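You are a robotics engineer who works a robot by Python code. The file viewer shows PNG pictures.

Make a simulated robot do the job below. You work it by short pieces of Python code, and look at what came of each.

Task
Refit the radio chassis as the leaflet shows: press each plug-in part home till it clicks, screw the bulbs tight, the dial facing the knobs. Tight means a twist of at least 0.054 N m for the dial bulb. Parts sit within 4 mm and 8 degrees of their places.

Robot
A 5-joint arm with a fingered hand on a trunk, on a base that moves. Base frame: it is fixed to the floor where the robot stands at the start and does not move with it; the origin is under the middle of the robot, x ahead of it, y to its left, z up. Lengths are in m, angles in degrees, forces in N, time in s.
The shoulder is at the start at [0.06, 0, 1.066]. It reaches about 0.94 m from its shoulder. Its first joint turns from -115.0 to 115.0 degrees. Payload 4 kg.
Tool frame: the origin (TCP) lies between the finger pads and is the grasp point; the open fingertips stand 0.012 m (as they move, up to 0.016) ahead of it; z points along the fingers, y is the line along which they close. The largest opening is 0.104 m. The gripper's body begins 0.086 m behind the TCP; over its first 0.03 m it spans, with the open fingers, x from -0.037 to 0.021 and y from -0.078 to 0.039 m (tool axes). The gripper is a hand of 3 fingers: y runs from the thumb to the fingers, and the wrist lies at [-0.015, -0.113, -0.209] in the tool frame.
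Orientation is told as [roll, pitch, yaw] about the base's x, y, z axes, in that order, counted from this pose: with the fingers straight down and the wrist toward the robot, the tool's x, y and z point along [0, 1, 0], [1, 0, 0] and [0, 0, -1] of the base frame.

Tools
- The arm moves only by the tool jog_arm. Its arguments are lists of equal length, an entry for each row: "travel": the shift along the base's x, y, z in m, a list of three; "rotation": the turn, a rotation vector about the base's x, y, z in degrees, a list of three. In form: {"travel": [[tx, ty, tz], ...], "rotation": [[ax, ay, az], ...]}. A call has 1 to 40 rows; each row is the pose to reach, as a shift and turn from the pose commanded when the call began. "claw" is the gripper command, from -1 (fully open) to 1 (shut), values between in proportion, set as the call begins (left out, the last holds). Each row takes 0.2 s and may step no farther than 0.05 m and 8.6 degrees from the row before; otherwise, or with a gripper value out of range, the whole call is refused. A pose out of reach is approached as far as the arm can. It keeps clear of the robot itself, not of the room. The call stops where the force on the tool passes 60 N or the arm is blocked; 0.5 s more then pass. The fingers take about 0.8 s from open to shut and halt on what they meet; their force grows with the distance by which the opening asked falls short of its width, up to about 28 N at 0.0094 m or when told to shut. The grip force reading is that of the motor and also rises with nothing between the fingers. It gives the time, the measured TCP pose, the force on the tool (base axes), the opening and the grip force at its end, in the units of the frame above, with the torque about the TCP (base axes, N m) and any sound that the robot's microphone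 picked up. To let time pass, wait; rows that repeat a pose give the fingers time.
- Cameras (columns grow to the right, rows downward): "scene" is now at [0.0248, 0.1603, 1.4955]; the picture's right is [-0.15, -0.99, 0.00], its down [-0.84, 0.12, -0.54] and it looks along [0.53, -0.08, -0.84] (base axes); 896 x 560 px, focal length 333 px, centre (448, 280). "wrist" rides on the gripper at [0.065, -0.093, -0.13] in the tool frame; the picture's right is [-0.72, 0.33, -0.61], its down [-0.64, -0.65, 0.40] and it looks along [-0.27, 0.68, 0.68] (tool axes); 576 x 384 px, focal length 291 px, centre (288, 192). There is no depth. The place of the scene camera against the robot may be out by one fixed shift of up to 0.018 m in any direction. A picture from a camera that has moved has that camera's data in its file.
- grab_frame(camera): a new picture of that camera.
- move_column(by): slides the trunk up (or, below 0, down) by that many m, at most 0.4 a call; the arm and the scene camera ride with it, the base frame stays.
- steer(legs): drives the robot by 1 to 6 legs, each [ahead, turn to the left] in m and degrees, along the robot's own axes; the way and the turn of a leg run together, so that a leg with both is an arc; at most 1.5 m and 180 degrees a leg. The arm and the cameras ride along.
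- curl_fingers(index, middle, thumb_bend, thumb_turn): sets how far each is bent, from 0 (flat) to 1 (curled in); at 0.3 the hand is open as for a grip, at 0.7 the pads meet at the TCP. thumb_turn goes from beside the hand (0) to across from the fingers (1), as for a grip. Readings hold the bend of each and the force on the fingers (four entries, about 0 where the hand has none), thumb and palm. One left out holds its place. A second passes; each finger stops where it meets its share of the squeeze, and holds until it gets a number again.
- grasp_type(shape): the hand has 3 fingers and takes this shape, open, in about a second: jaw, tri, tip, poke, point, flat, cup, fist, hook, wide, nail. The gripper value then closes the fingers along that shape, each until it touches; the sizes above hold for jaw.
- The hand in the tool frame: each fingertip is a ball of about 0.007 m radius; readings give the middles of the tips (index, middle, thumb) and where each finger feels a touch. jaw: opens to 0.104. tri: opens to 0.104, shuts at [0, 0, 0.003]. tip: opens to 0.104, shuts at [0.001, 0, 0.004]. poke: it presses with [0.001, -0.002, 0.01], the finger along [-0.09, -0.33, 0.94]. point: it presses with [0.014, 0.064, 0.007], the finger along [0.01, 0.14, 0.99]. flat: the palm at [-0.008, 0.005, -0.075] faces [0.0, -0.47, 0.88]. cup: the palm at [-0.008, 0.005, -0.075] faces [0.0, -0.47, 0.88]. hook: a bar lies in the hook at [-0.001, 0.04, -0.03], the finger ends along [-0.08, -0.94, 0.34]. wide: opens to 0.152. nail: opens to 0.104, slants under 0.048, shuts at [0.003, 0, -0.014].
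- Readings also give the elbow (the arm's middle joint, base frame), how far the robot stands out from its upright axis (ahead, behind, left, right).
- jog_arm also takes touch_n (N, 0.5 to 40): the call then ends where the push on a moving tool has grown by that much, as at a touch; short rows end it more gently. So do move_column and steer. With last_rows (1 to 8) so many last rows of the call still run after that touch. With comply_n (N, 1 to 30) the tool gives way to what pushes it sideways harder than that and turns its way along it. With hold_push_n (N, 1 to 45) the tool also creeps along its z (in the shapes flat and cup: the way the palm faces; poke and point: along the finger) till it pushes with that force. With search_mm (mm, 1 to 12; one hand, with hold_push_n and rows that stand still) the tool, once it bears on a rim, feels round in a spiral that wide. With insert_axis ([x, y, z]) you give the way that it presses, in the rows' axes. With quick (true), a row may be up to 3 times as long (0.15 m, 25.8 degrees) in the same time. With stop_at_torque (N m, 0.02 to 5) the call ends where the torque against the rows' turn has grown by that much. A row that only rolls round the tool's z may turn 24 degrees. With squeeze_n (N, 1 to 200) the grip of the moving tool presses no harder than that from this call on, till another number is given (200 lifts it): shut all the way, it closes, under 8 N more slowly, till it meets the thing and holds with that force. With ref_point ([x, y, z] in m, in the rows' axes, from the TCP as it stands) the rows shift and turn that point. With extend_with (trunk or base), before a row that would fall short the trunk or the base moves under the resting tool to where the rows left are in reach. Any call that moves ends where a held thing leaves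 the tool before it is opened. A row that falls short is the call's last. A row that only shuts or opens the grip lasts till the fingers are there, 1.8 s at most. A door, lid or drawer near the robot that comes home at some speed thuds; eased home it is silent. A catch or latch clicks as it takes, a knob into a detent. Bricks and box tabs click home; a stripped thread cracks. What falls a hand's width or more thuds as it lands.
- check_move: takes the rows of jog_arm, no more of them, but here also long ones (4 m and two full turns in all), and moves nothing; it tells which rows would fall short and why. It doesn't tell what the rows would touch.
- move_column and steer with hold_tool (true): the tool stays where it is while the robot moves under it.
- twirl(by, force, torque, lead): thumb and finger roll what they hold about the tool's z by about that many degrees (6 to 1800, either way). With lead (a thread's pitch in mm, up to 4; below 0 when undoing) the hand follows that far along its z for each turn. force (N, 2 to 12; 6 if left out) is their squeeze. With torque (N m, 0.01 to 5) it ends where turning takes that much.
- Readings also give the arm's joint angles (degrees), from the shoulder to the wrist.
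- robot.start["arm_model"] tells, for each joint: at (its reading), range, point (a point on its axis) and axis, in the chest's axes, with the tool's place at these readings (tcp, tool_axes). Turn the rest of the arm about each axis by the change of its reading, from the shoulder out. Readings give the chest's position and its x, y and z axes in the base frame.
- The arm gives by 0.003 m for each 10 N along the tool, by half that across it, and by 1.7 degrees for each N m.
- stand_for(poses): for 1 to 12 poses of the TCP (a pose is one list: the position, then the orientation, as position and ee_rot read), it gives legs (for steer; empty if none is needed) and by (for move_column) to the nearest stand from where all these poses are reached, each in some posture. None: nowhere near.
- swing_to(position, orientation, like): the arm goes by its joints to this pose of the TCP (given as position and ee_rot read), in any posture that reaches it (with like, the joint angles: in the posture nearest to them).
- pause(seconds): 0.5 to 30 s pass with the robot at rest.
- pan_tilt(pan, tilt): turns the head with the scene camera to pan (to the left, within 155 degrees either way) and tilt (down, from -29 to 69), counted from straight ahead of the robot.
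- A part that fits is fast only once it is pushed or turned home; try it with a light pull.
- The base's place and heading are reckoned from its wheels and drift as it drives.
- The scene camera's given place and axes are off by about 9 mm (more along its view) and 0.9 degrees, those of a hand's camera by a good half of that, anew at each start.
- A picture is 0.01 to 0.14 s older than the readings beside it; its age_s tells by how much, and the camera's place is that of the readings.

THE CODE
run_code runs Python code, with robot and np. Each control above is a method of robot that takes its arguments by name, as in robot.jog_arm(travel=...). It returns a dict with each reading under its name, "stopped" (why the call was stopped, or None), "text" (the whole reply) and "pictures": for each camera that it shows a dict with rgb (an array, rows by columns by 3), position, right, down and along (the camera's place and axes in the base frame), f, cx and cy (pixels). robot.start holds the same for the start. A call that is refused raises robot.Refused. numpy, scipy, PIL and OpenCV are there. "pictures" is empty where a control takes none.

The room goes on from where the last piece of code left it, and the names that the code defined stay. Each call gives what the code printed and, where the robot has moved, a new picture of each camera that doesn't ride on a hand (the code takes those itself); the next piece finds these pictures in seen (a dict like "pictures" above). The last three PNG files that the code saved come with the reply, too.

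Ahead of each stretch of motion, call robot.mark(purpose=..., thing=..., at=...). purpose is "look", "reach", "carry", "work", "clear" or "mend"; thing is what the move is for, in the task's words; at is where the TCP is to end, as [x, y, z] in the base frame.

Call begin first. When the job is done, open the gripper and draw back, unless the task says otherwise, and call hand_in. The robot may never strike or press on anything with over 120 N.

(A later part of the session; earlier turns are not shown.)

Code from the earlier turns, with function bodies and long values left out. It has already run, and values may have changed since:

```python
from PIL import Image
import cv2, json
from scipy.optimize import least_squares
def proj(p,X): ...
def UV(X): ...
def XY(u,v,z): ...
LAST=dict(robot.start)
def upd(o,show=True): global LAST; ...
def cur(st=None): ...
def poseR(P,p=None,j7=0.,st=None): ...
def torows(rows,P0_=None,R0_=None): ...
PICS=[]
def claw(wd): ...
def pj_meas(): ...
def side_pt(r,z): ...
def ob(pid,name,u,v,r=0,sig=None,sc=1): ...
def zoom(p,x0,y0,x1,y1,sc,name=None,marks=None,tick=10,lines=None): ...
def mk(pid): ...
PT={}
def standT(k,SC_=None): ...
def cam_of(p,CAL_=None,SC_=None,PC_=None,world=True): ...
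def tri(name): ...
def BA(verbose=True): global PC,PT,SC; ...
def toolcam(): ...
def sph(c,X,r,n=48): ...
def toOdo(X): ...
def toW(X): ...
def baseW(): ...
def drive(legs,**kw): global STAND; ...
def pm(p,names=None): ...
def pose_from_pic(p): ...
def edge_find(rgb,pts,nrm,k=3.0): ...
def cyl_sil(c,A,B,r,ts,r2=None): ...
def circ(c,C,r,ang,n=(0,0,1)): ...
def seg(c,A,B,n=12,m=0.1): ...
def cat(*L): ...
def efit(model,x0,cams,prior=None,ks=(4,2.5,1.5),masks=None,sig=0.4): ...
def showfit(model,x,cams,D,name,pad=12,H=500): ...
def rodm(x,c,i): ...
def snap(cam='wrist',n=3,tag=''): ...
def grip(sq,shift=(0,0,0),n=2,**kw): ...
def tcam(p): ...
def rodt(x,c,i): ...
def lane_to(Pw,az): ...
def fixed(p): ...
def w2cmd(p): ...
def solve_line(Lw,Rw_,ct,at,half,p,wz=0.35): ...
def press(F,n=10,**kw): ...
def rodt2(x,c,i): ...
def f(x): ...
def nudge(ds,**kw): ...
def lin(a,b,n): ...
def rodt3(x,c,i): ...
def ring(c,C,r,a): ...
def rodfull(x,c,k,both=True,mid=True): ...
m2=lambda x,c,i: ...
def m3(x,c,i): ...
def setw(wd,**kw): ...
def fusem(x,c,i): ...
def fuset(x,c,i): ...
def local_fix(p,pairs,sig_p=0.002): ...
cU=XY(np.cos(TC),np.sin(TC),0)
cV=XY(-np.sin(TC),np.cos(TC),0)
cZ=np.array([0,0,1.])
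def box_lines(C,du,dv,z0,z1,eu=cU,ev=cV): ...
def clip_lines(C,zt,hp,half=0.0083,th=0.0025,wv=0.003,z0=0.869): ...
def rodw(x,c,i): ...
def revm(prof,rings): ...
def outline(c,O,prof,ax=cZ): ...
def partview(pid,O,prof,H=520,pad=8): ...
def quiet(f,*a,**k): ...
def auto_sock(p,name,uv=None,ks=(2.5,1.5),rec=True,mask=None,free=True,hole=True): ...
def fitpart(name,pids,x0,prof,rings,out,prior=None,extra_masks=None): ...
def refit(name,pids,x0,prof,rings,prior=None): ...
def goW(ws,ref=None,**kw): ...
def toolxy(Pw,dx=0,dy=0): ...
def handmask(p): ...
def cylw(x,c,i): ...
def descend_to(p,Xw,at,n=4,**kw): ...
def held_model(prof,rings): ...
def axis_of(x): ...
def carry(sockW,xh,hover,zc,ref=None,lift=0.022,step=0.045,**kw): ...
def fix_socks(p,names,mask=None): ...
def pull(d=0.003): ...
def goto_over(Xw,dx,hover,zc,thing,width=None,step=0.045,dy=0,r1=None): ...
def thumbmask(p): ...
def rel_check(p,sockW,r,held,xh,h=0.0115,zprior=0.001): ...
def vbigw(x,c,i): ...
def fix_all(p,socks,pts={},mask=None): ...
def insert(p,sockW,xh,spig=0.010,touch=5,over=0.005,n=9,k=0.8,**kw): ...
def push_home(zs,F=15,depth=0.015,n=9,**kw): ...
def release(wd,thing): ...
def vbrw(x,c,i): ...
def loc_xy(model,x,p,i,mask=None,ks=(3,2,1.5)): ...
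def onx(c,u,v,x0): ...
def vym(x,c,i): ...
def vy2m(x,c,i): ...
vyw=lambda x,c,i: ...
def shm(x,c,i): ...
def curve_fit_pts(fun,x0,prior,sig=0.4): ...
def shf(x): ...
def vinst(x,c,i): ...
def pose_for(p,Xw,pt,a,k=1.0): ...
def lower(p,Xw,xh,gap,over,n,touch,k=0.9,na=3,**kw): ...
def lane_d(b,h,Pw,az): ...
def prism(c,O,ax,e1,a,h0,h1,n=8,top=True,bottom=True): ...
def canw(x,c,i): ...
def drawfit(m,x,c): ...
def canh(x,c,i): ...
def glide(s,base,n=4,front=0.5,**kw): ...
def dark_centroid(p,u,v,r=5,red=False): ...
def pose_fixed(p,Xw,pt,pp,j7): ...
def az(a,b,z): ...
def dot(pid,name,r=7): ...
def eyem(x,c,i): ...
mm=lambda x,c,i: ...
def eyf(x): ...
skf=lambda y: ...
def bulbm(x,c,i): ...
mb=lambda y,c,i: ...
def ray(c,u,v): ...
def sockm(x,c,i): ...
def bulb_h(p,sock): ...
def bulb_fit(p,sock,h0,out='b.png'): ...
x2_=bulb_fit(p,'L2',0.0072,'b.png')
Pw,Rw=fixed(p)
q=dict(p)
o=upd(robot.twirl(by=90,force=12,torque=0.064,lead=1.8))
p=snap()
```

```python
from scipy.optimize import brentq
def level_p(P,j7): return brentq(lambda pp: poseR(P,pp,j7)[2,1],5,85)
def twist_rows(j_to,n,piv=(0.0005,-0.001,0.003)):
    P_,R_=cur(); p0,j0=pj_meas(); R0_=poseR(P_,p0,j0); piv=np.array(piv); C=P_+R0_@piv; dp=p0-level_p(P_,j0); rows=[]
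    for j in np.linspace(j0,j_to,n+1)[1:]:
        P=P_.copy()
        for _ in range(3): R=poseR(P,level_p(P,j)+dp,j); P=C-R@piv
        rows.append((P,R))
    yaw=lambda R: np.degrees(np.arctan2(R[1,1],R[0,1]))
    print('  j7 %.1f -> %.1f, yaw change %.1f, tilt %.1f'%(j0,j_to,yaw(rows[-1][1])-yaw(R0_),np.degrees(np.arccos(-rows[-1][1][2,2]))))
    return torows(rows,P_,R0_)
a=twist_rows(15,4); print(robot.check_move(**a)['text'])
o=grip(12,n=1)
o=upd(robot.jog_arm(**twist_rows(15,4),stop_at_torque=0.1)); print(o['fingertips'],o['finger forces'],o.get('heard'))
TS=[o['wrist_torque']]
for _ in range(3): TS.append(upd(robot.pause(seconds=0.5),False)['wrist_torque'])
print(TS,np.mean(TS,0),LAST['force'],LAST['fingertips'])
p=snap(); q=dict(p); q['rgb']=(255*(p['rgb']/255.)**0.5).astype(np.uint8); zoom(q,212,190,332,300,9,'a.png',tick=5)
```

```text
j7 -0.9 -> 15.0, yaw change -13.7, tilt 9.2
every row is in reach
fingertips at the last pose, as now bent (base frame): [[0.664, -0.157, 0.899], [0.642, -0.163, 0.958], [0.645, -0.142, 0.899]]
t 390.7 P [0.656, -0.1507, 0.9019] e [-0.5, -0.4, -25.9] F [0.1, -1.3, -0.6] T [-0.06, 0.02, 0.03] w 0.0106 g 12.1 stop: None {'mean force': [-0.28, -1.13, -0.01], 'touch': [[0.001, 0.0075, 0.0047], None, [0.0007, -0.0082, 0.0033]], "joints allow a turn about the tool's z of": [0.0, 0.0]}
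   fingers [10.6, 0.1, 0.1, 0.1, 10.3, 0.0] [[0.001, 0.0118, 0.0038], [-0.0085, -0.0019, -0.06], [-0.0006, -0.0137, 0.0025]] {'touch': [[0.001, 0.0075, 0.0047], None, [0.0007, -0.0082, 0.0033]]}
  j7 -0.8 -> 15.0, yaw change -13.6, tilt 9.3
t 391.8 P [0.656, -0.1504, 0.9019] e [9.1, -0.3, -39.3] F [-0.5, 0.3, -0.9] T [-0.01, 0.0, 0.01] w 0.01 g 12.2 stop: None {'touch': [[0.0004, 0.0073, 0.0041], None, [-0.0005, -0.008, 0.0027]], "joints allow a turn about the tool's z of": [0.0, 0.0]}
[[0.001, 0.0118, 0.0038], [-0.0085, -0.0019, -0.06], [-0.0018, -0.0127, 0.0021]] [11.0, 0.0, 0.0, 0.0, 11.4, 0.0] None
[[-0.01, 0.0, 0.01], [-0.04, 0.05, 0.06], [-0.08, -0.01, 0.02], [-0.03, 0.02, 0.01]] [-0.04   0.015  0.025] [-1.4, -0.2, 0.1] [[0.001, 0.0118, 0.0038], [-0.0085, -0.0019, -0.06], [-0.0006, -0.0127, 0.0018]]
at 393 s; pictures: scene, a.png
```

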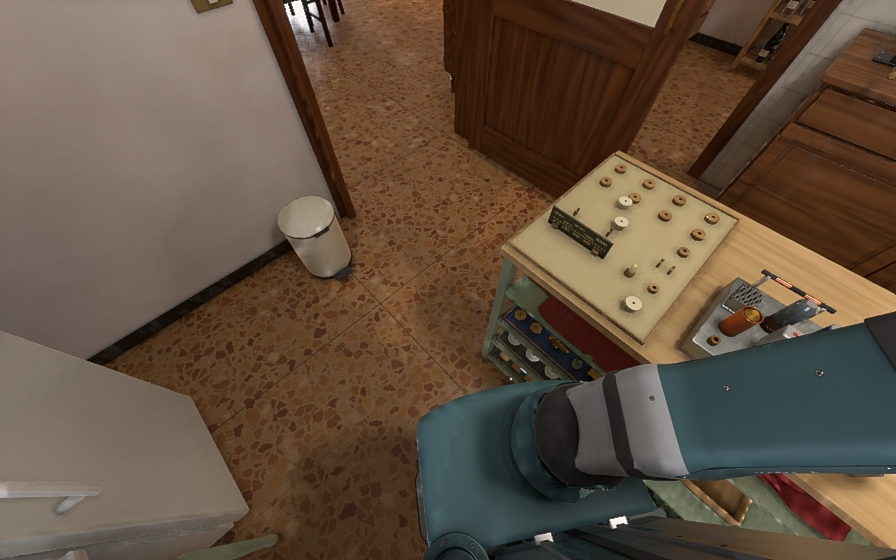

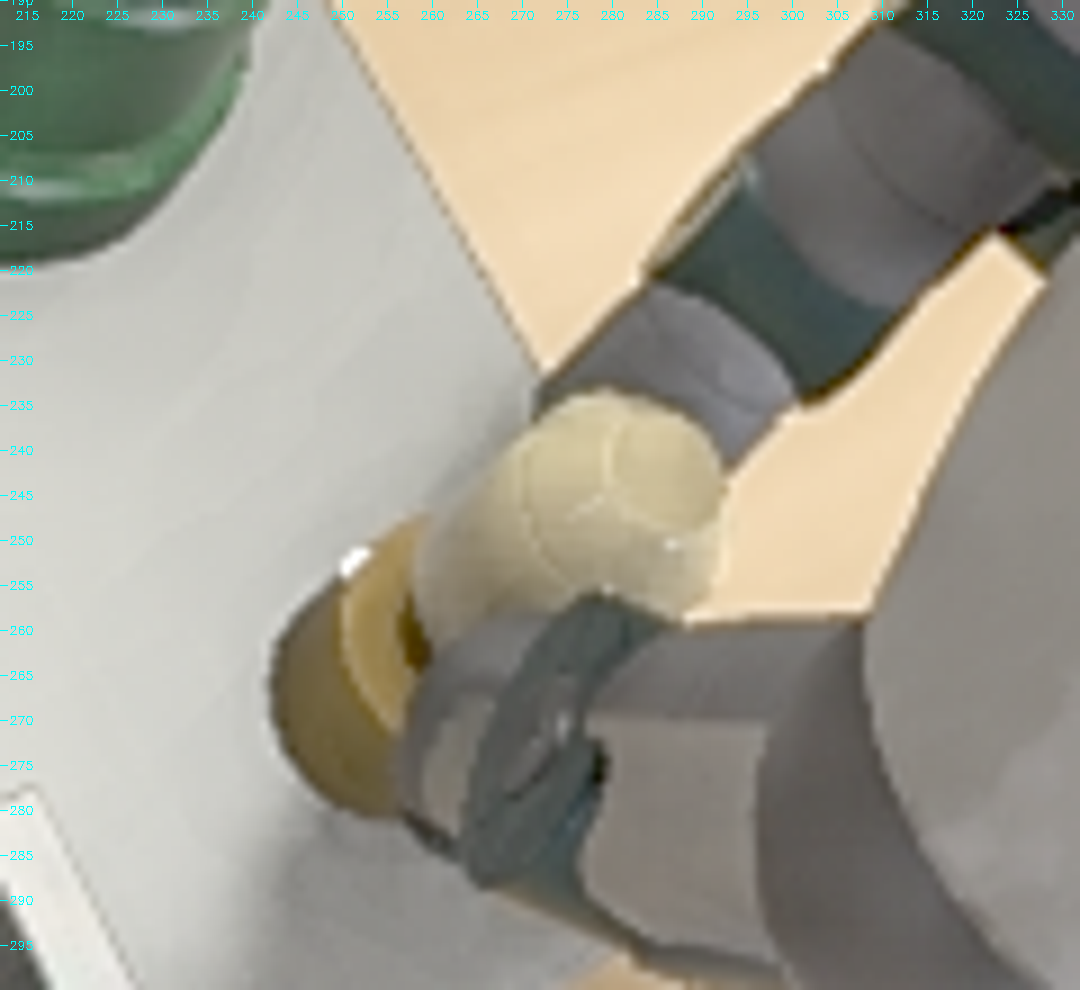

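```python
def torq(n=4,first=None):
    TS=[first] if first is not None else []
    for _ in range(n): TS.append(upd(robot.pause(seconds=0.5),False)['wrist_torque'])
    print('  Tz',[t[2] for t in TS],'mean',np.mean(TS,0).round(3),'F',LAST.get('mean force'),LAST['fingertips'],LAST['finger forces']); return np.mean(TS,0)
o=upd(robot.jog_arm(**twist_rows(42,9),stop_at_torque=0.055)); print(o['fingertips'],o['finger forces'],o.get('heard'))
torq(3,o['wrist_torque'])
p=snap(); q=dict(p); q['rgb']=(255*(p['rgb']/255.)**0.5).astype(np.uint8); zoom(q,212,190,332,300,9,'a.png',tick=5)
```

```text
j7 14.6 -> 42.0, yaw change -22.0, tilt 28.6
t 395.9 P [0.6521, -0.151, 0.902] e [28.8, 0.0, -61.3] F [-3.8, -1.9, -0.1] T [-0.05, 0.04, 0.07] w 0.01 g 12.4 stop: None {'touch': [[0.0015, 0.0071, 0.0045], None, [0.0, -0.0084, 0.0031]], "joints allow a turn about the tool's z of": [0.0, 0.0]}
[[0.001, 0.0118, 0.0038], [-0.0085, -0.0019, -0.06], [-0.0017, -0.0121, 0.0029]] [9.7, 0.0, 0.1, 0.1, 12.8, 0.0] None
  Tz [0.07, 0.07, 0.09, 0.04] mean [-0.05   0.035  0.068] F [-5.26, -3.09, -0.24] [[0.001, 0.0118, 0.0038], [-0.0085, -0.0019, -0.06], [-0.0013, -0.013, 0.0026]] [10.4, 0.0, 0.0, 0.0, 11.9, 0.0]
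at 397 s; pictures: scene, a.png
```

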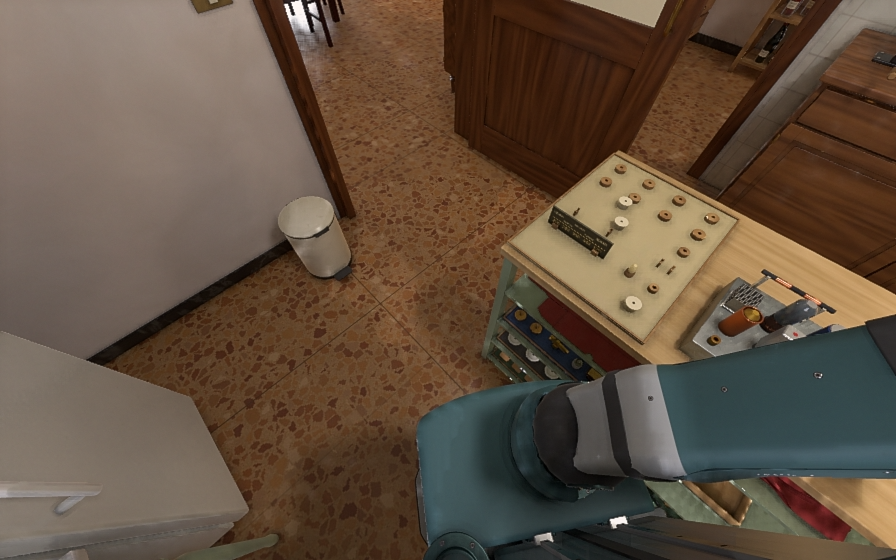

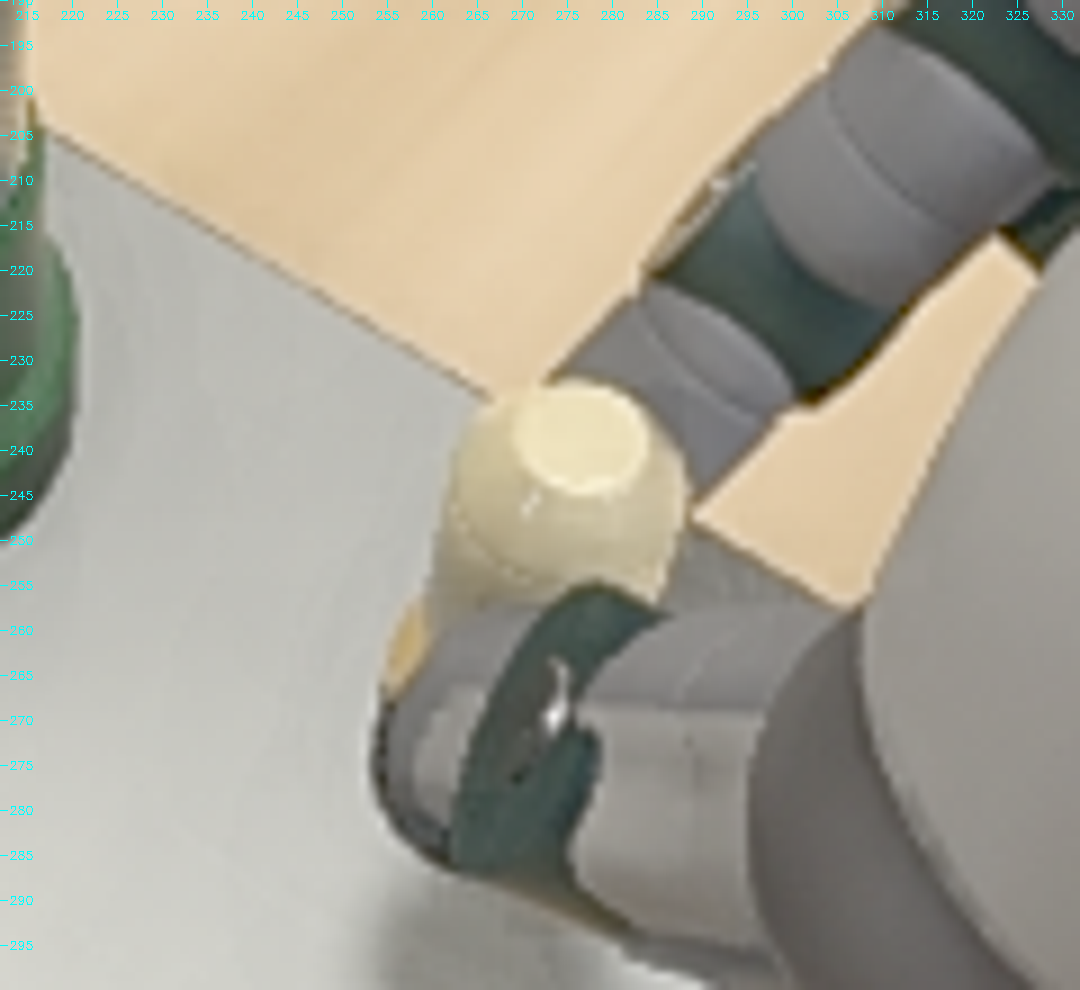

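```python
def add_shift(a,sh,frac=0.5):
    n=len(a['travel']); a['travel']=[(np.array(t)+np.asarray(sh)*min(1,(i+1)/(n*frac))).tolist() for i,t in enumerate(a['travel'])]; return a
F=np.array(LAST['mean force']); F[2]=0
a=add_shift(twist_rows(56,6),F*0.00035); print(robot.check_move(**a)['text'])
o=upd(robot.jog_arm(**a,stop_at_torque=0.04)); print(o['fingertips'],o['finger forces'],o.get('heard'))
torq(5,o['wrist_torque'])
p=snap(); q=dict(p); q['rgb']=(255*(p['rgb']/255.)**0.5).astype(np.uint8); zoom(q,212,190,332,300,9,'a.png',tick=5)
```

```text
j7 42.4 -> 56.0, yaw change -9.2, tilt 41.8
every row is in reach
fingertips at the last pose, as now bent (base frame): [[0.658, -0.161, 0.899], [0.607, -0.165, 0.94], [0.648, -0.14, 0.898]]
t 398.9 P [0.649, -0.1524, 0.9002] e [41.3, -0.5, -70.4] F [-3.0, -1.0, -0.1] T [-0.05, 0.01, 0.09] w 0.0097 g 12.2 stop: None {'touch': [[0.0022, 0.0061, 0.0054], None, [0.0028, -0.0079, 0.0043]], "joints allow a turn about the tool's z of": [0.0, 0.0]}
[[0.0012, 0.0104, 0.0039], [-0.0085, -0.0019, -0.06], [0.0008, -0.0128, 0.0032]] [8.6, 0.0, 0.0, 0.0, 11.2, 0.1] None
  Tz [0.09, 0.04, 0.02, 0.02, 0.06, 0.04] mean [-0.033  0.027  0.045] F [-3.08, 0.06, -0.29] [[0.0012, 0.0104, 0.0039], [-0.0085, -0.0019, -0.06], [0.0008, -0.0128, 0.0032]] [8.6, 0.1, 0.0, 0.0, 10.8, 0.0]
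at 401 s; pictures: scene, a.png
```

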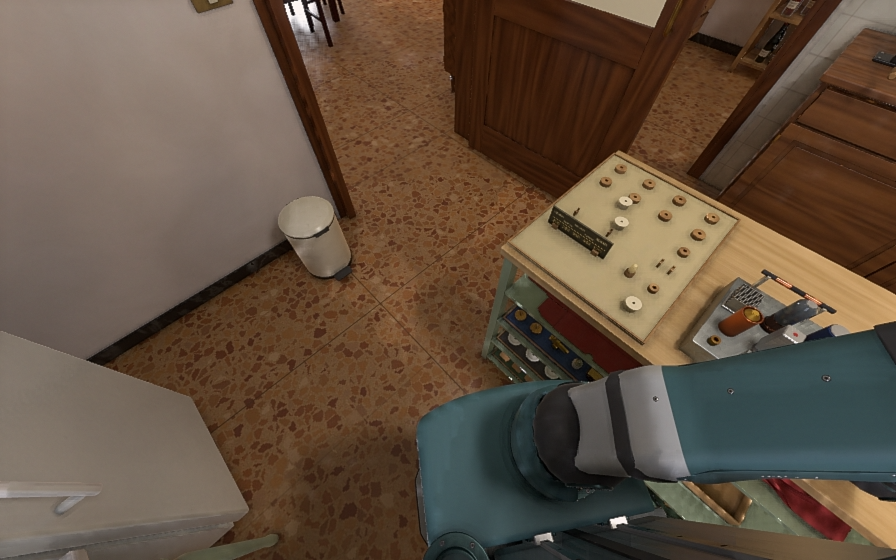

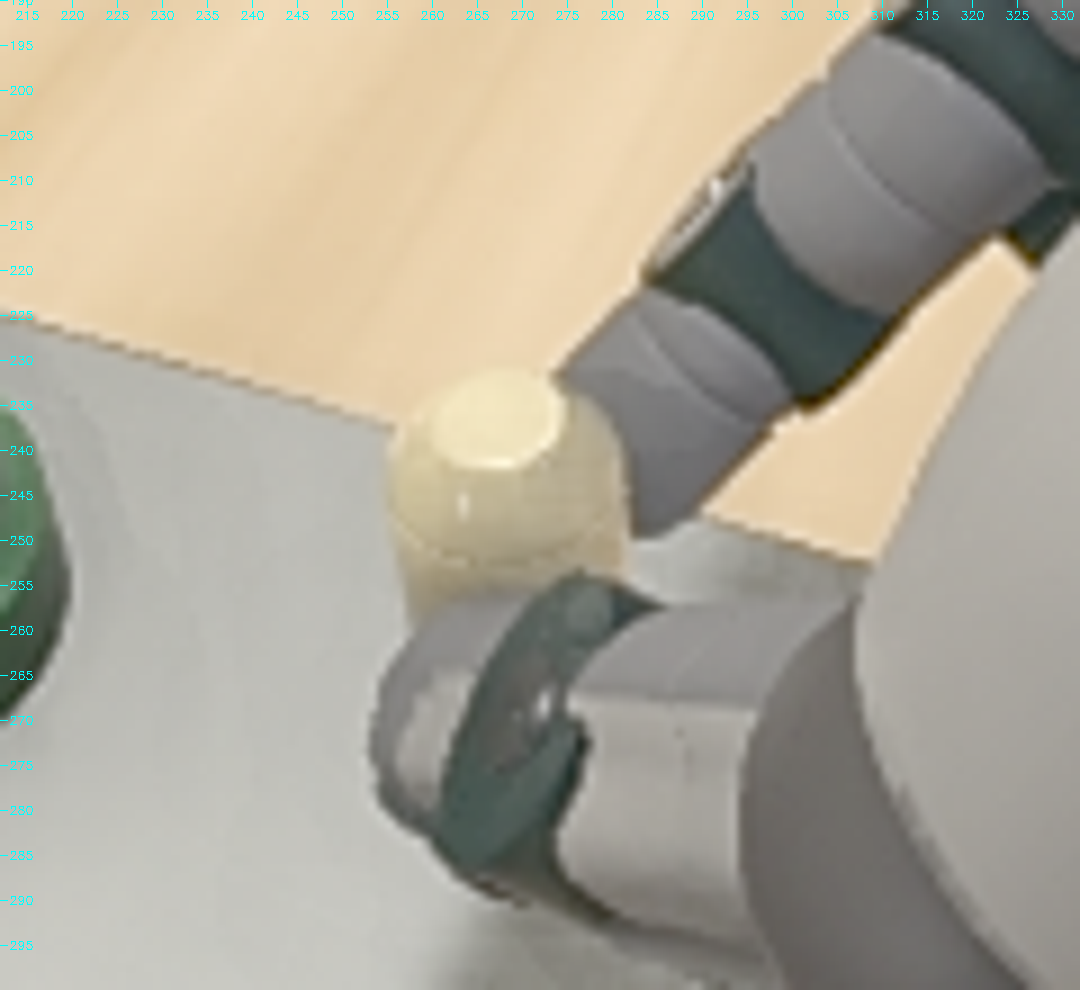

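```python
def unwind(Pend,j_to,width,n=8,piv=(0.0005,-0.001,0.003)):
    P_,R_=cur(); p0,j0=pj_meas(); R0_=poseR(P_,p0,j0); piv=np.array(piv); C0=P_+R0_@piv
    Re=poseR(Pend,level_p(Pend,0),0); C1=np.asarray(Pend)+Re@piv; rows=[(P_,R0_)]
    for i,j in enumerate(np.linspace(j0,j_to,n+1)[1:]):
        C=C0+(C1-C0)*min(1,(i+1)/(0.5*n)); P=P_.copy()
        for _ in range(3): R=poseR(P,level_p(P,j),j); P=C-R@piv
        rows.append((P,R))
    return upd(robot.jog_arm(**torows(rows,P_,R0_),claw=claw(width)))
unwind(np.array([0.656,-0.1507,0.9028]),-4,0.027,n=9)
p=snap(); u=dot(p['id'],'D2',12); local_fix(p,[(PT['D2'],u)],0.0015)
x3_=bulb_fit(p,'L2',0.0072,'b.png')
Pw,Rw=fixed(p); Gc=np.r_[x3_[:2],PT['L2'][2]+x3_[2]+0.008]; print('glass middle in tool',Rw.T@(Gc-Pw),LAST['fingertips'])
```

```text
t 404.5 P [0.6557, -0.1513, 0.9045] e [-2.5, -0.1, -23.2] F [0.1, 0.7, 0.1] T [0.02, 0.0, 0.01] w 0.0282 g 0.0 stop: None {"joints allow a turn about the tool's z of": [0.0, 0.0]}
126 D2 [181.1  95.1] [2.  0.4]
  local fix mm [ 0.1311  0.6083 -0.1967] res [-0. -0.]
  efit n 49 rms px 0.23 x [ 0.6581 -0.1565  0.0077] sd mm [0.07 0.08 0.15]
glass middle in tool [ 0.0027 -0.0026  0.0035] [[0.0002, 0.0209, 0.0037], [-0.0094, -0.0044, -0.0479], [-0.0006, -0.0226, 0.003]]
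at 405 s; pictures: scene, b.png
```

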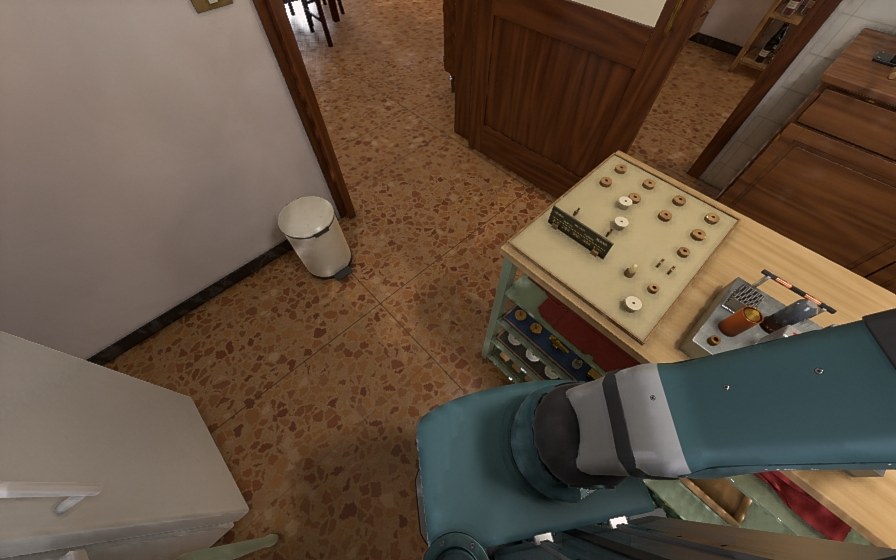

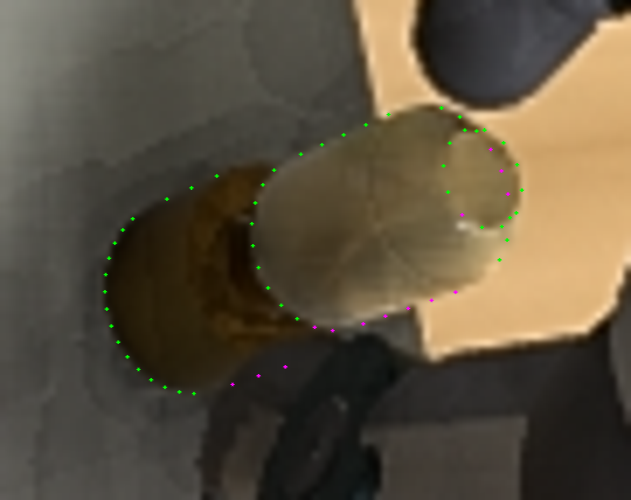

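```python
o=grip(19,n=1)
if o['grip_force']<14: o=grip(19,n=1)
print(o['mean force'],o['wrist_torque'])
P_,R_=cur()
a=add_shift(twist_rows(22,9),R_@np.array([0.0012,0,0]),1.0)
o=upd(robot.jog_arm(**a,stop_at_torque=0.125)); print(o['fingertips'],o['finger forces'],o.get('heard'))
torq(4,o['wrist_torque']); print(LAST.get('touch'),R_.T@np.array(LAST['mean force']))
p=snap(); q=dict(p); q['rgb']=(255*(p['rgb']/255.)**0.5).astype(np.uint8); zoom(q,212,190,332,300,9,'a.png',tick=5)
```

```text
t 405.8 P [0.657, -0.1516, 0.9038] e [-2.3, 0.0, -23.3] F [-1.1, -1.3, 0.0] T [0.02, -0.01, -0.02] w 0.0108 g 9.6 stop: None {'mean force': [0.12, -0.24, 0.25], 'touch': [[0.0023, 0.0046, 0.0042], None, [0.0019, -0.0107, 0.0027]], "joints allow a turn about the tool's z of": [0.0, 0.0]}
   fingers [8.6, 0.0, 0.0, 0.0, 8.7, 0.0] [[0.0011, 0.0081, 0.0039], [-0.0081, -0.0039, -0.0487], [0.0009, -0.0143, 0.003]] {'touch': [[0.0023, 0.0046, 0.0042], None, [0.0019, -0.0107, 0.0027]]}
t 406.5 P [0.657, -0.1518, 0.9039] e [-2.3, 0.0, -23.3] F [-1.1, -2.6, -0.1] T [0.03, -0.01, -0.01] w 0.0104 g 13.2 stop: None {'mean force': [-0.55, -0.25, -0.07], 'touch': [[0.0019, 0.0049, 0.0041], None, [0.0008, -0.0093, 0.0029]], "joints allow a turn about the tool's z of": [0.0, 0.0]}
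   fingers [10.5, 0.1, 0.1, 0.0, 10.4, 0.1] [[0.0018, 0.0093, 0.0032], [-0.0085, -0.0044, -0.0555], [0.0009, -0.0143, 0.003]] {'touch': [[0.0019, 0.0049, 0.0041], None, [0.0008, -0.0093, 0.0029]]}
[-0.55, -0.25, -0.07] [0.03, -0.01, -0.01]
  j7 -3.8 -> 22.0, yaw change -22.1, tilt 13.7
t 408.7 P [0.6556, -0.1511, 0.9029] e [13.5, 0.2, -45.3] F [0.5, -0.1, -0.7] T [-0.09, 0.04, 0.11] w 0.0091 g 19.2 stop: None {'touch': [[0.0018, 0.0048, 0.0038], None, [-0.0023, -0.0089, 0.0029]], "joints allow a turn about the tool's z of": [0.0, 0.0]}
[[0.0029, 0.0083, 0.004], [-0.0083, -0.0013, -0.0592], [-0.0038, -0.0131, 0.0019]] [19.1, 0.0, 0.0, 0.1, 19.4, 0.0] None
  Tz [0.11, 0.1, 0.13, 0.1, 0.1] mean [-0.072  0.018  0.108] F [-1.4, -1.31, -0.47] [[0.0015, 0.0091, 0.0046], [-0.0083, -0.0013, -0.0592], [0.0009, -0.0147, 0.0016]] [18.7, 0.1, 0.0, 0.0, 19.2, 0.1]
[[0.002, 0.0064, 0.0041], None, [-0.0008, -0.0091, 0.0019]] [-1.7367 -0.7677  0.5401]
at 411 s; pictures: scene, a.png
```

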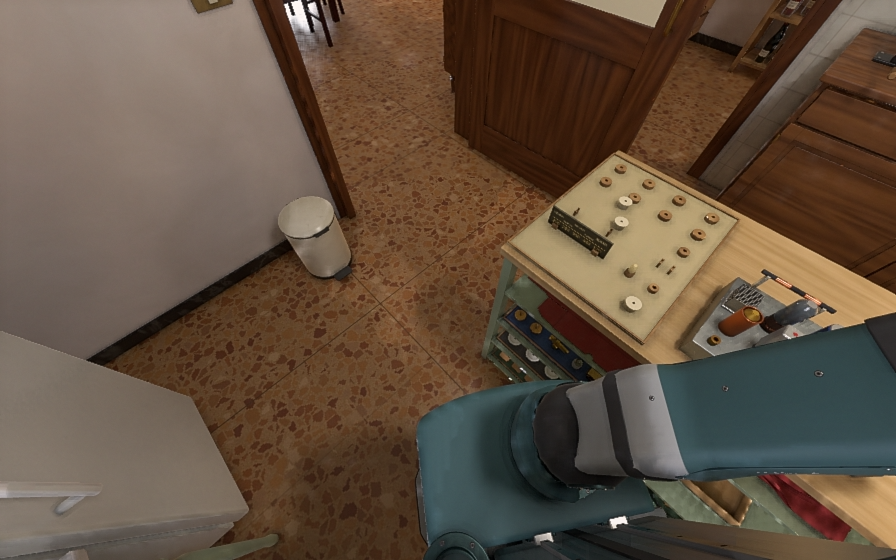

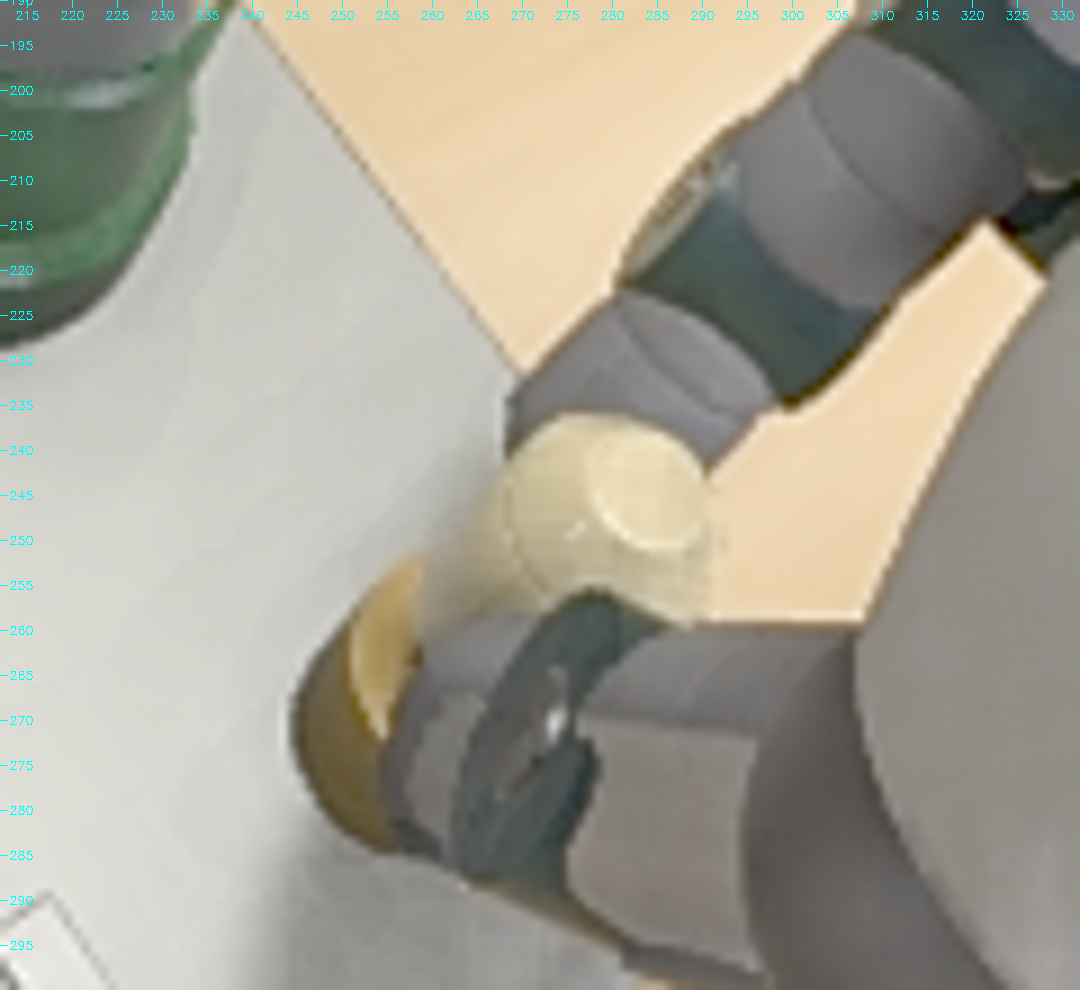

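```python
def views(X,n=8,half=0.035,S=300,gam=0.7,minel=0,skip=(),lines=None,ids=None):
    L=[]
    for i,q in (PICS.items() if isinstance(PICS,dict) else enumerate(PICS)):
        try:
            if q['rgb'].shape[1]!=576 or i in skip: continue
            c=cam_of(q); u=proj(c,X); d=(X-c['position'])
            if d@c['along']>0 and 10<u[0]<566 and 10<u[1]<378 and not handmask(q)[int(u[1]),int(u[0])]:
                L.append((np.linalg.norm(d),i,np.degrees(np.arcsin(-d[2]/np.linalg.norm(d))),np.degrees(np.arctan2(*UV(d)[[1,0]])),u,d@c['along']))
        except Exception as e: pass
    L.sort(key=lambda t:t[0]); print([(l[1],int(l[0]*1000),round(l[2]),round(l[3])) for l in L])
    if ids: L=[l for i in ids for l in L if l[1]==i]
    ims=[]
    for l in L[:n]:
        r=int(half*291/l[5]); u=l[4].astype(int); q=dict(PICS[l[1]]); q['rgb']=(255*(q['rgb']/255.)**gam).astype(np.uint8)
        im=cv2.resize(zoom(q,u[0]-r,u[1]-r,u[0]+r,u[1]+r,S/(2*r),tick=0,lines=lines(cam_of(PICS[l[1]])) if lines else None),(S,S)); cv2.putText(im,str(l[1]),(5,20),0,0.6,(0,255,255),2); ims.append(im)
    while len(ims)%4: ims.append(np.zeros((S,S,3),np.uint8))
    return np.vstack([np.hstack(ims[i:i+4]) for i in range(0,len(ims),4)])
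Image.fromarray(views(XY(0.571,-0.163,0.89),12,0.04)).save('a.png')
Image.fromarray(views(XY(0.566,-0.327,0.89),12,0.04,skip=(119,120,121,122,118))).save('b.png')
```

```text
[(106, 194, 73, -45), (105, 209, 74, -45), (78, 218, 49, -94), (94, 224, 51, -95), (77, 235, 53, -94), (93, 244, 55, -95), (107, 248, 88, -21), (104, 281, 78, -46), (92, 293, 61, -95), (6, 334, 68, -65), (8, 404, 50, -85)]
[(126, 154, 66, -67), (123, 158, 72, -69), (127, 160, 74, -69), (125, 162, 67, -38), (124, 163, 73, -51), (117, 168, 68, -68), (111, 204, 70, -111), (100, 206, 64, -65), (110, 207, 72, -112), (99, 224, 66, -64), (98, 291, 72, -64), (107, 299, 56, -89), (85, 318, 53, -100), (78, 349, 28, -93), (94, 352, 30, -93), (77, 358, 31, -93), (93, 364, 33, -93), (5, 370, 57, -32), (92, 398, 40, -93)]
at 411 s; pictures: a.png, b.png
```

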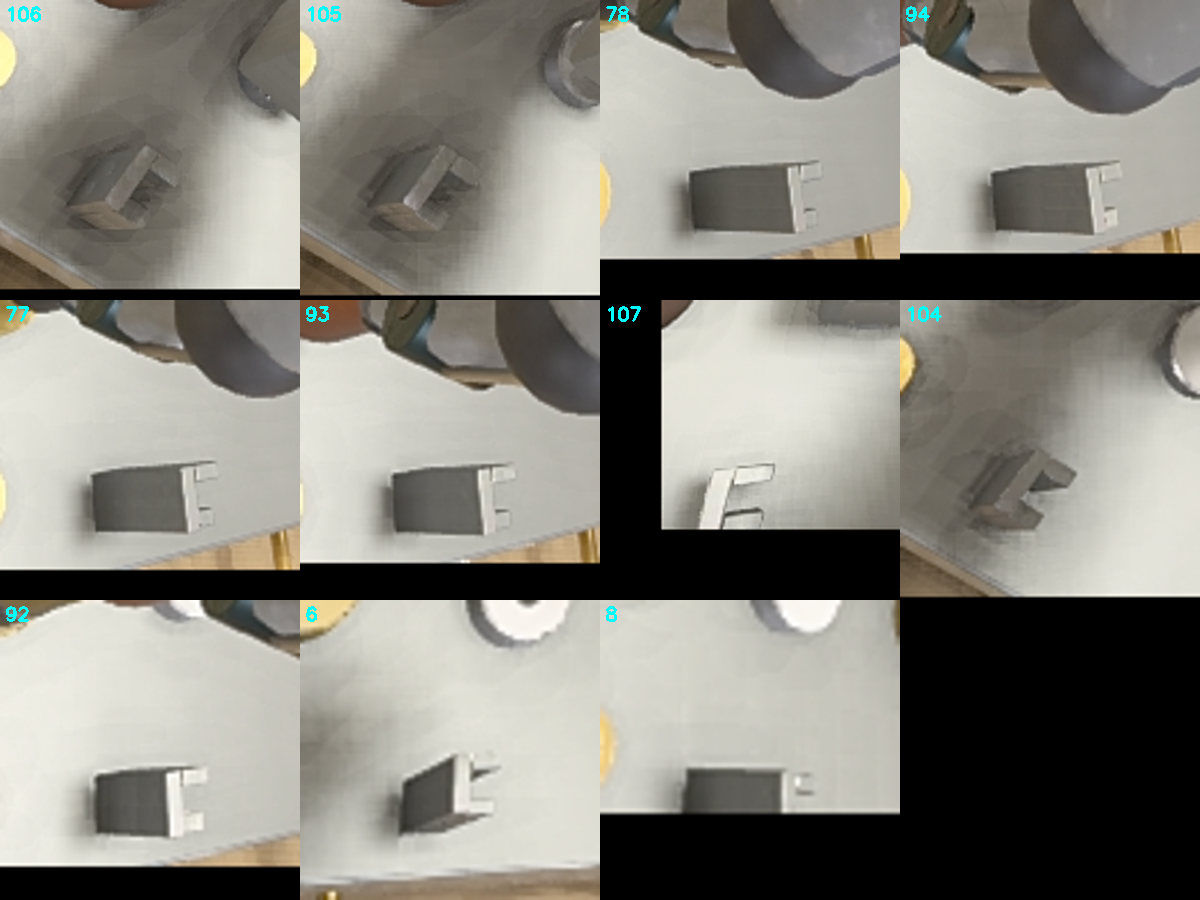

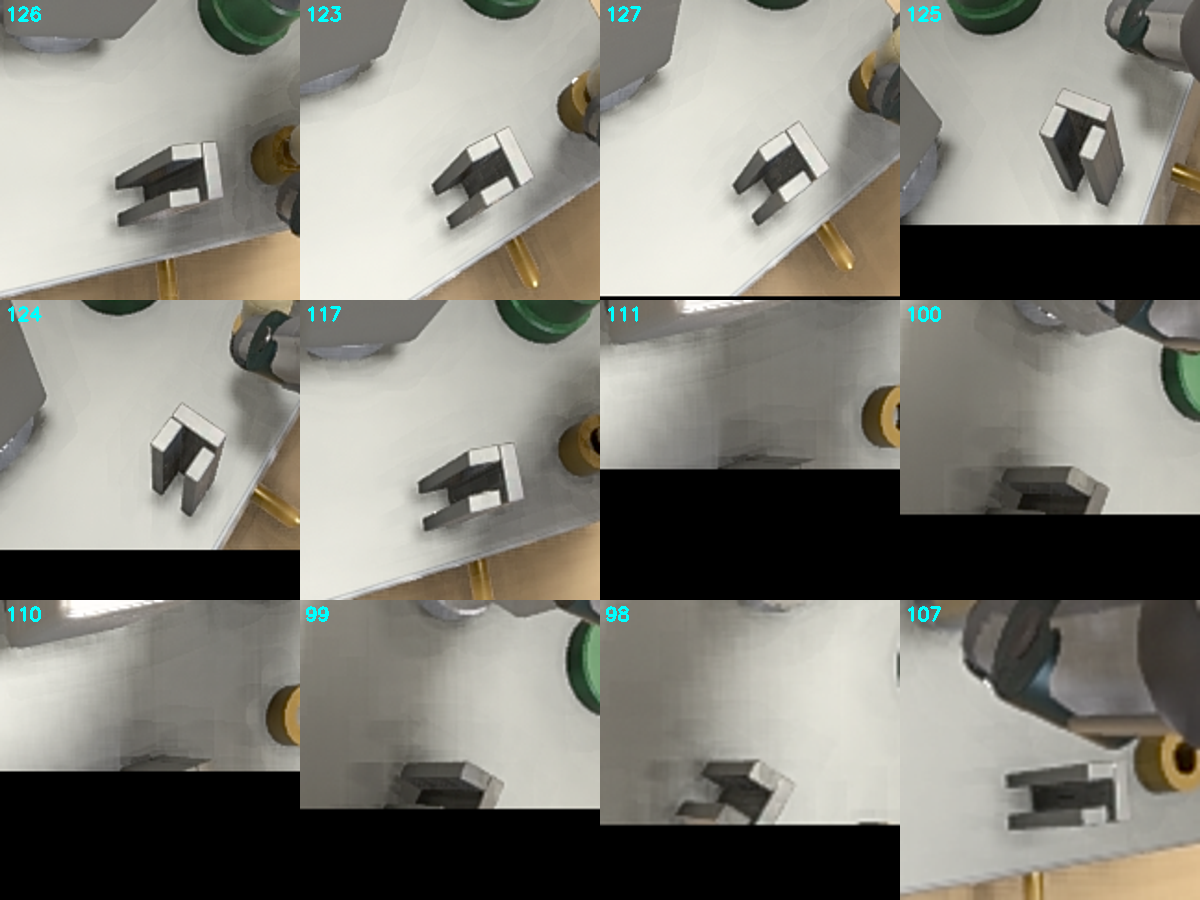

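```python
def Z(i,x0,y0,x1,y1,sc,g=0.7,**k):
    q=dict(PICS[i]); q['rgb']=(255*(q['rgb']/255.)**g).astype(np.uint8); return zoom(q,x0,y0,x1,y1,sc,**k)
for i in (124,126,77,92,107,104): print(i,proj(cam_of(PICS[i]),XY(0.566,-0.327,0.89) if i>110 else XY(0.571,-0.163,0.89)).round())
u4=proj(cam_of(PICS[124]),XY(0.562,-0.332,0.888)).astype(int)
a=Z(117,150,255,220,320,8,tick=10); b=Z(124,u4[0]-30,u4[1]-30,u4[0]+40,u4[1]+35,8,tick=10)
Image.fromarray(np.hstack([a,b])).save('a.png')
a=Z(77,255,335,320,380,8,tick=10); b=Z(104,92,325,157,370,8,tick=10); c_=Z(92,210,340,275,385,8,tick=10); d_=Z(107,5,340,70,385,8,tick=10)
Image.fromarray(np.vstack([np.hstack([a,b]),np.hstack([c_,d_])])).save('b.png')
```

```text
124 [211. 331.]
126 [178. 260.]
77 [285. 340.]
92 [237. 350.]
107 [ 40. 349.]
104 [129. 334.]
at 411 s; pictures: a.png, b.png
```

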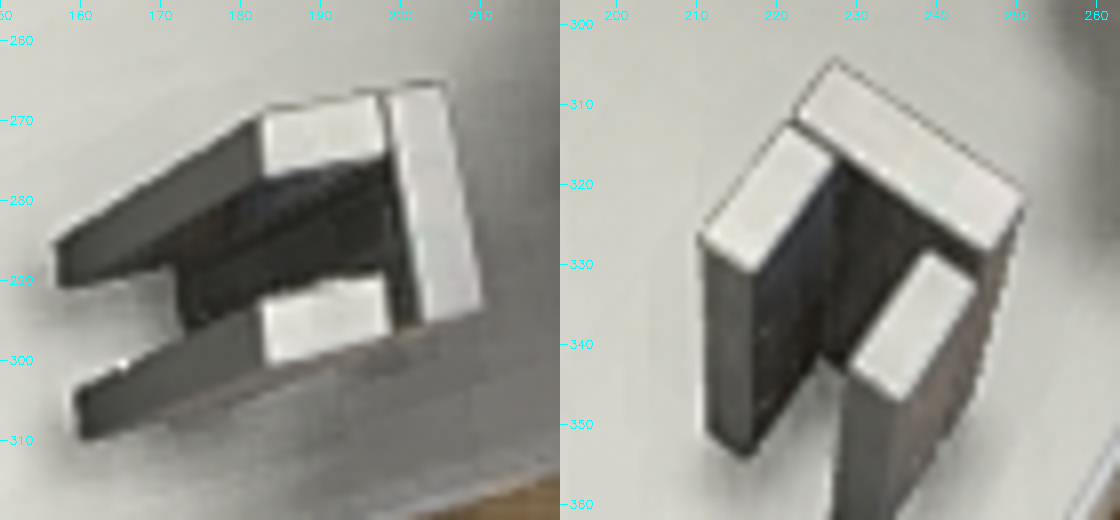

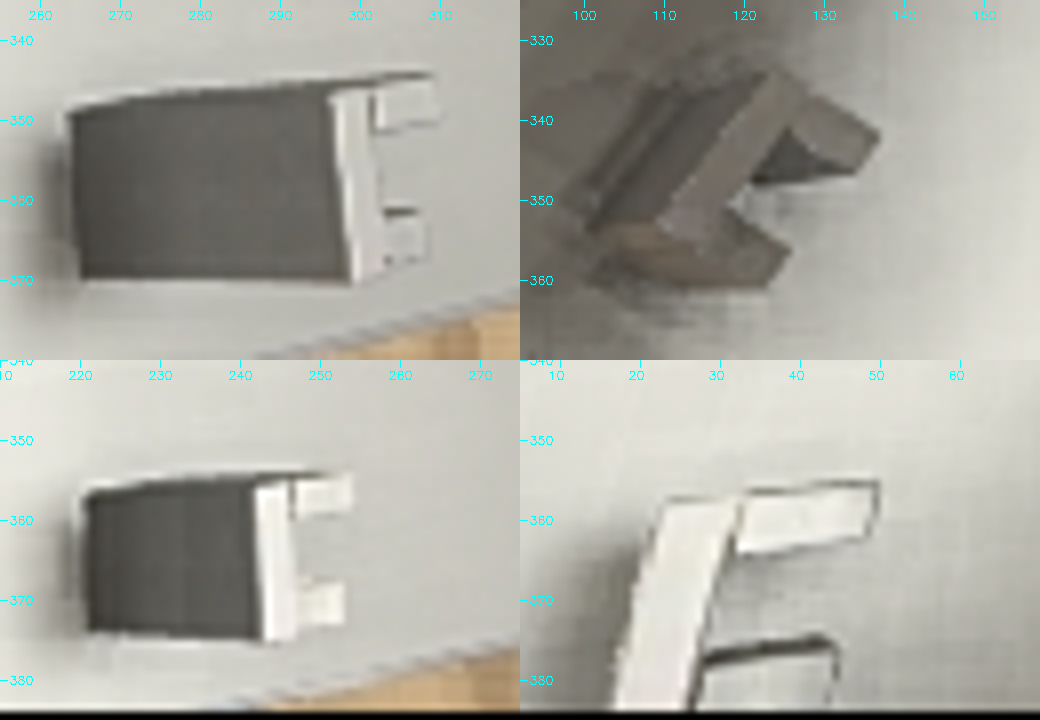

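```python
# x: uR,vR,uL,vL,tw,tj,s,l,Hb,Hf,z0
def postpt(x,side,a,b,h):
    uR,vR,uL,vL,tw,tj,s,l,Hb,Hf,z0=x[:11]
    O=XY(uR,vR,z0) if side=='R' else XY(uL,vL,z0); sg=1 if side=='R' else -1
    du={'bo':s/2+tj,'bi':s/2,'fi':-s/2,'fo':-s/2-tj}[a]; dv={'e':l,'i':0,'o':-tw}[b]; dz={'B':Hb,'F':Hf,'0':0}[h]
    return O+cU*du+cV*dv*sg+cZ*dz
PK={117:('R',[('bo','e','B',182,269),('bi','e','B',183.2,277.2),('bo','e','0',157,285),('bi','e','0',157.7,291),('bo','o','B',205.2,265.2),('fo','o','B',210.3,293.7),('fo','i','B',202.8,295.3),('fi','e','F',182.5,292.3),('fo','e','F',183.6,300.5),('fi','e','0',159,303.7),('fo','e','0',160,310),('bi','i','0',172,288.3)]),
124:('R',[('bo','e','B',210,326),('bi','e','B',216.8,331.3),('bo','e','0',211.3,350.3),('bi','e','0',216.5,354.5),('bo','o','B',227.3,304.3),('fo','o','B',251,322),('fo','i','B',246.5,328.7),('fi','e','F',229.3,342.3),('fo','e','F',235.7,347.3)]),
77:('L',[('bo','o','0',263.5,349),('fo','o','0',265,369.7),('bo','o','B',296.3,347),('fo','o','B',299.3,370.3),('bo','e','B',309,344.3)]),
92:('L',[('bo','o','0',220.5,356.7),('fo','o','0',221,374),('bo','o','B',242,355),('fo','o','B',243,375.3)]),
104:('L',[('bo','o','B',123,333.8),('fo','o','B',109.5,353),('bo','e','B',137,341.7),('bi','e','B',134,346.7),('fi','e','F',126,356.3),('fo','e','F',123,361)]),
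107:('L',[('bo','o','B',23.2,357.5),('bo','e','B',50,355.3),('bi','e','B',48.7,362.3),('fi','e','F',44.5,375.7)])}
ids=list(PK); sg_={117:0.0004,124:0.004,77:0.0005,92:0.0007,104:0.0004,107:0.0008}
def f(x):
    r=[]
    for k,i in enumerate(ids):
        c=dict(cam_of(PICS[i])); d=x[11+3*k:14+3*k]; c['position']=c['position']+d; r+=list(d/sg_[i])
        for a,b,h,u,v in PK[i][1]: r+=list((proj(c,postpt(x,PK[i][0],a,b,h))-[u,v])/0.4)
    return np.r_[r,(x[10]-(PT['W1'][2]-0.012))/0.0007]
s=least_squares(f,np.r_[0.56,-0.335,0.565,-0.16,0.004,0.004,0.008,0.008,0.036,0.033,0.870,np.zeros(3*len(ids))],x_scale=0.001,loss='soft_l1'); POST=s.x[:11]; print(POST.round(4),np.sqrt(np.mean(s.fun**2)),(s.x[11:].reshape(-1,3)*1000).round(1))
d=UV(postpt(POST,'L','bi','i','0')-postpt(POST,'R','bi','i','0')); print(d,np.degrees(np.arctan2(d[0],d[1])))
print(UV(PT['dialL']),UV(PT['dialR']),UV(PT['L1']),UV(PT['Y1']))
```

```text
[ 0.5554 -0.3314  0.5602 -0.1604  0.0037  0.0035  0.0065  0.0077  0.0389  0.0351  0.8702] 0.6253726524510165 [[ 0.   0.  -0.1]
 [-1.1 -0.4 -0.3]
 [ 0.1  0.1 -0. ]
 [-0.1 -0.  -0. ]
 [-0.1  0.   0. ]
 [ 0.1 -0.2  0.1]]
[0.0049 0.171  0.    ] 1.6335874407701878
[0.6332 0.3165 0.8882] [0.6303 0.1481 0.8882] [ 0.5676 -0.1146  0.8837] [ 0.6189 -0.126   0.8822]
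at 411 s; pictures: none, as the robot has not moved
```

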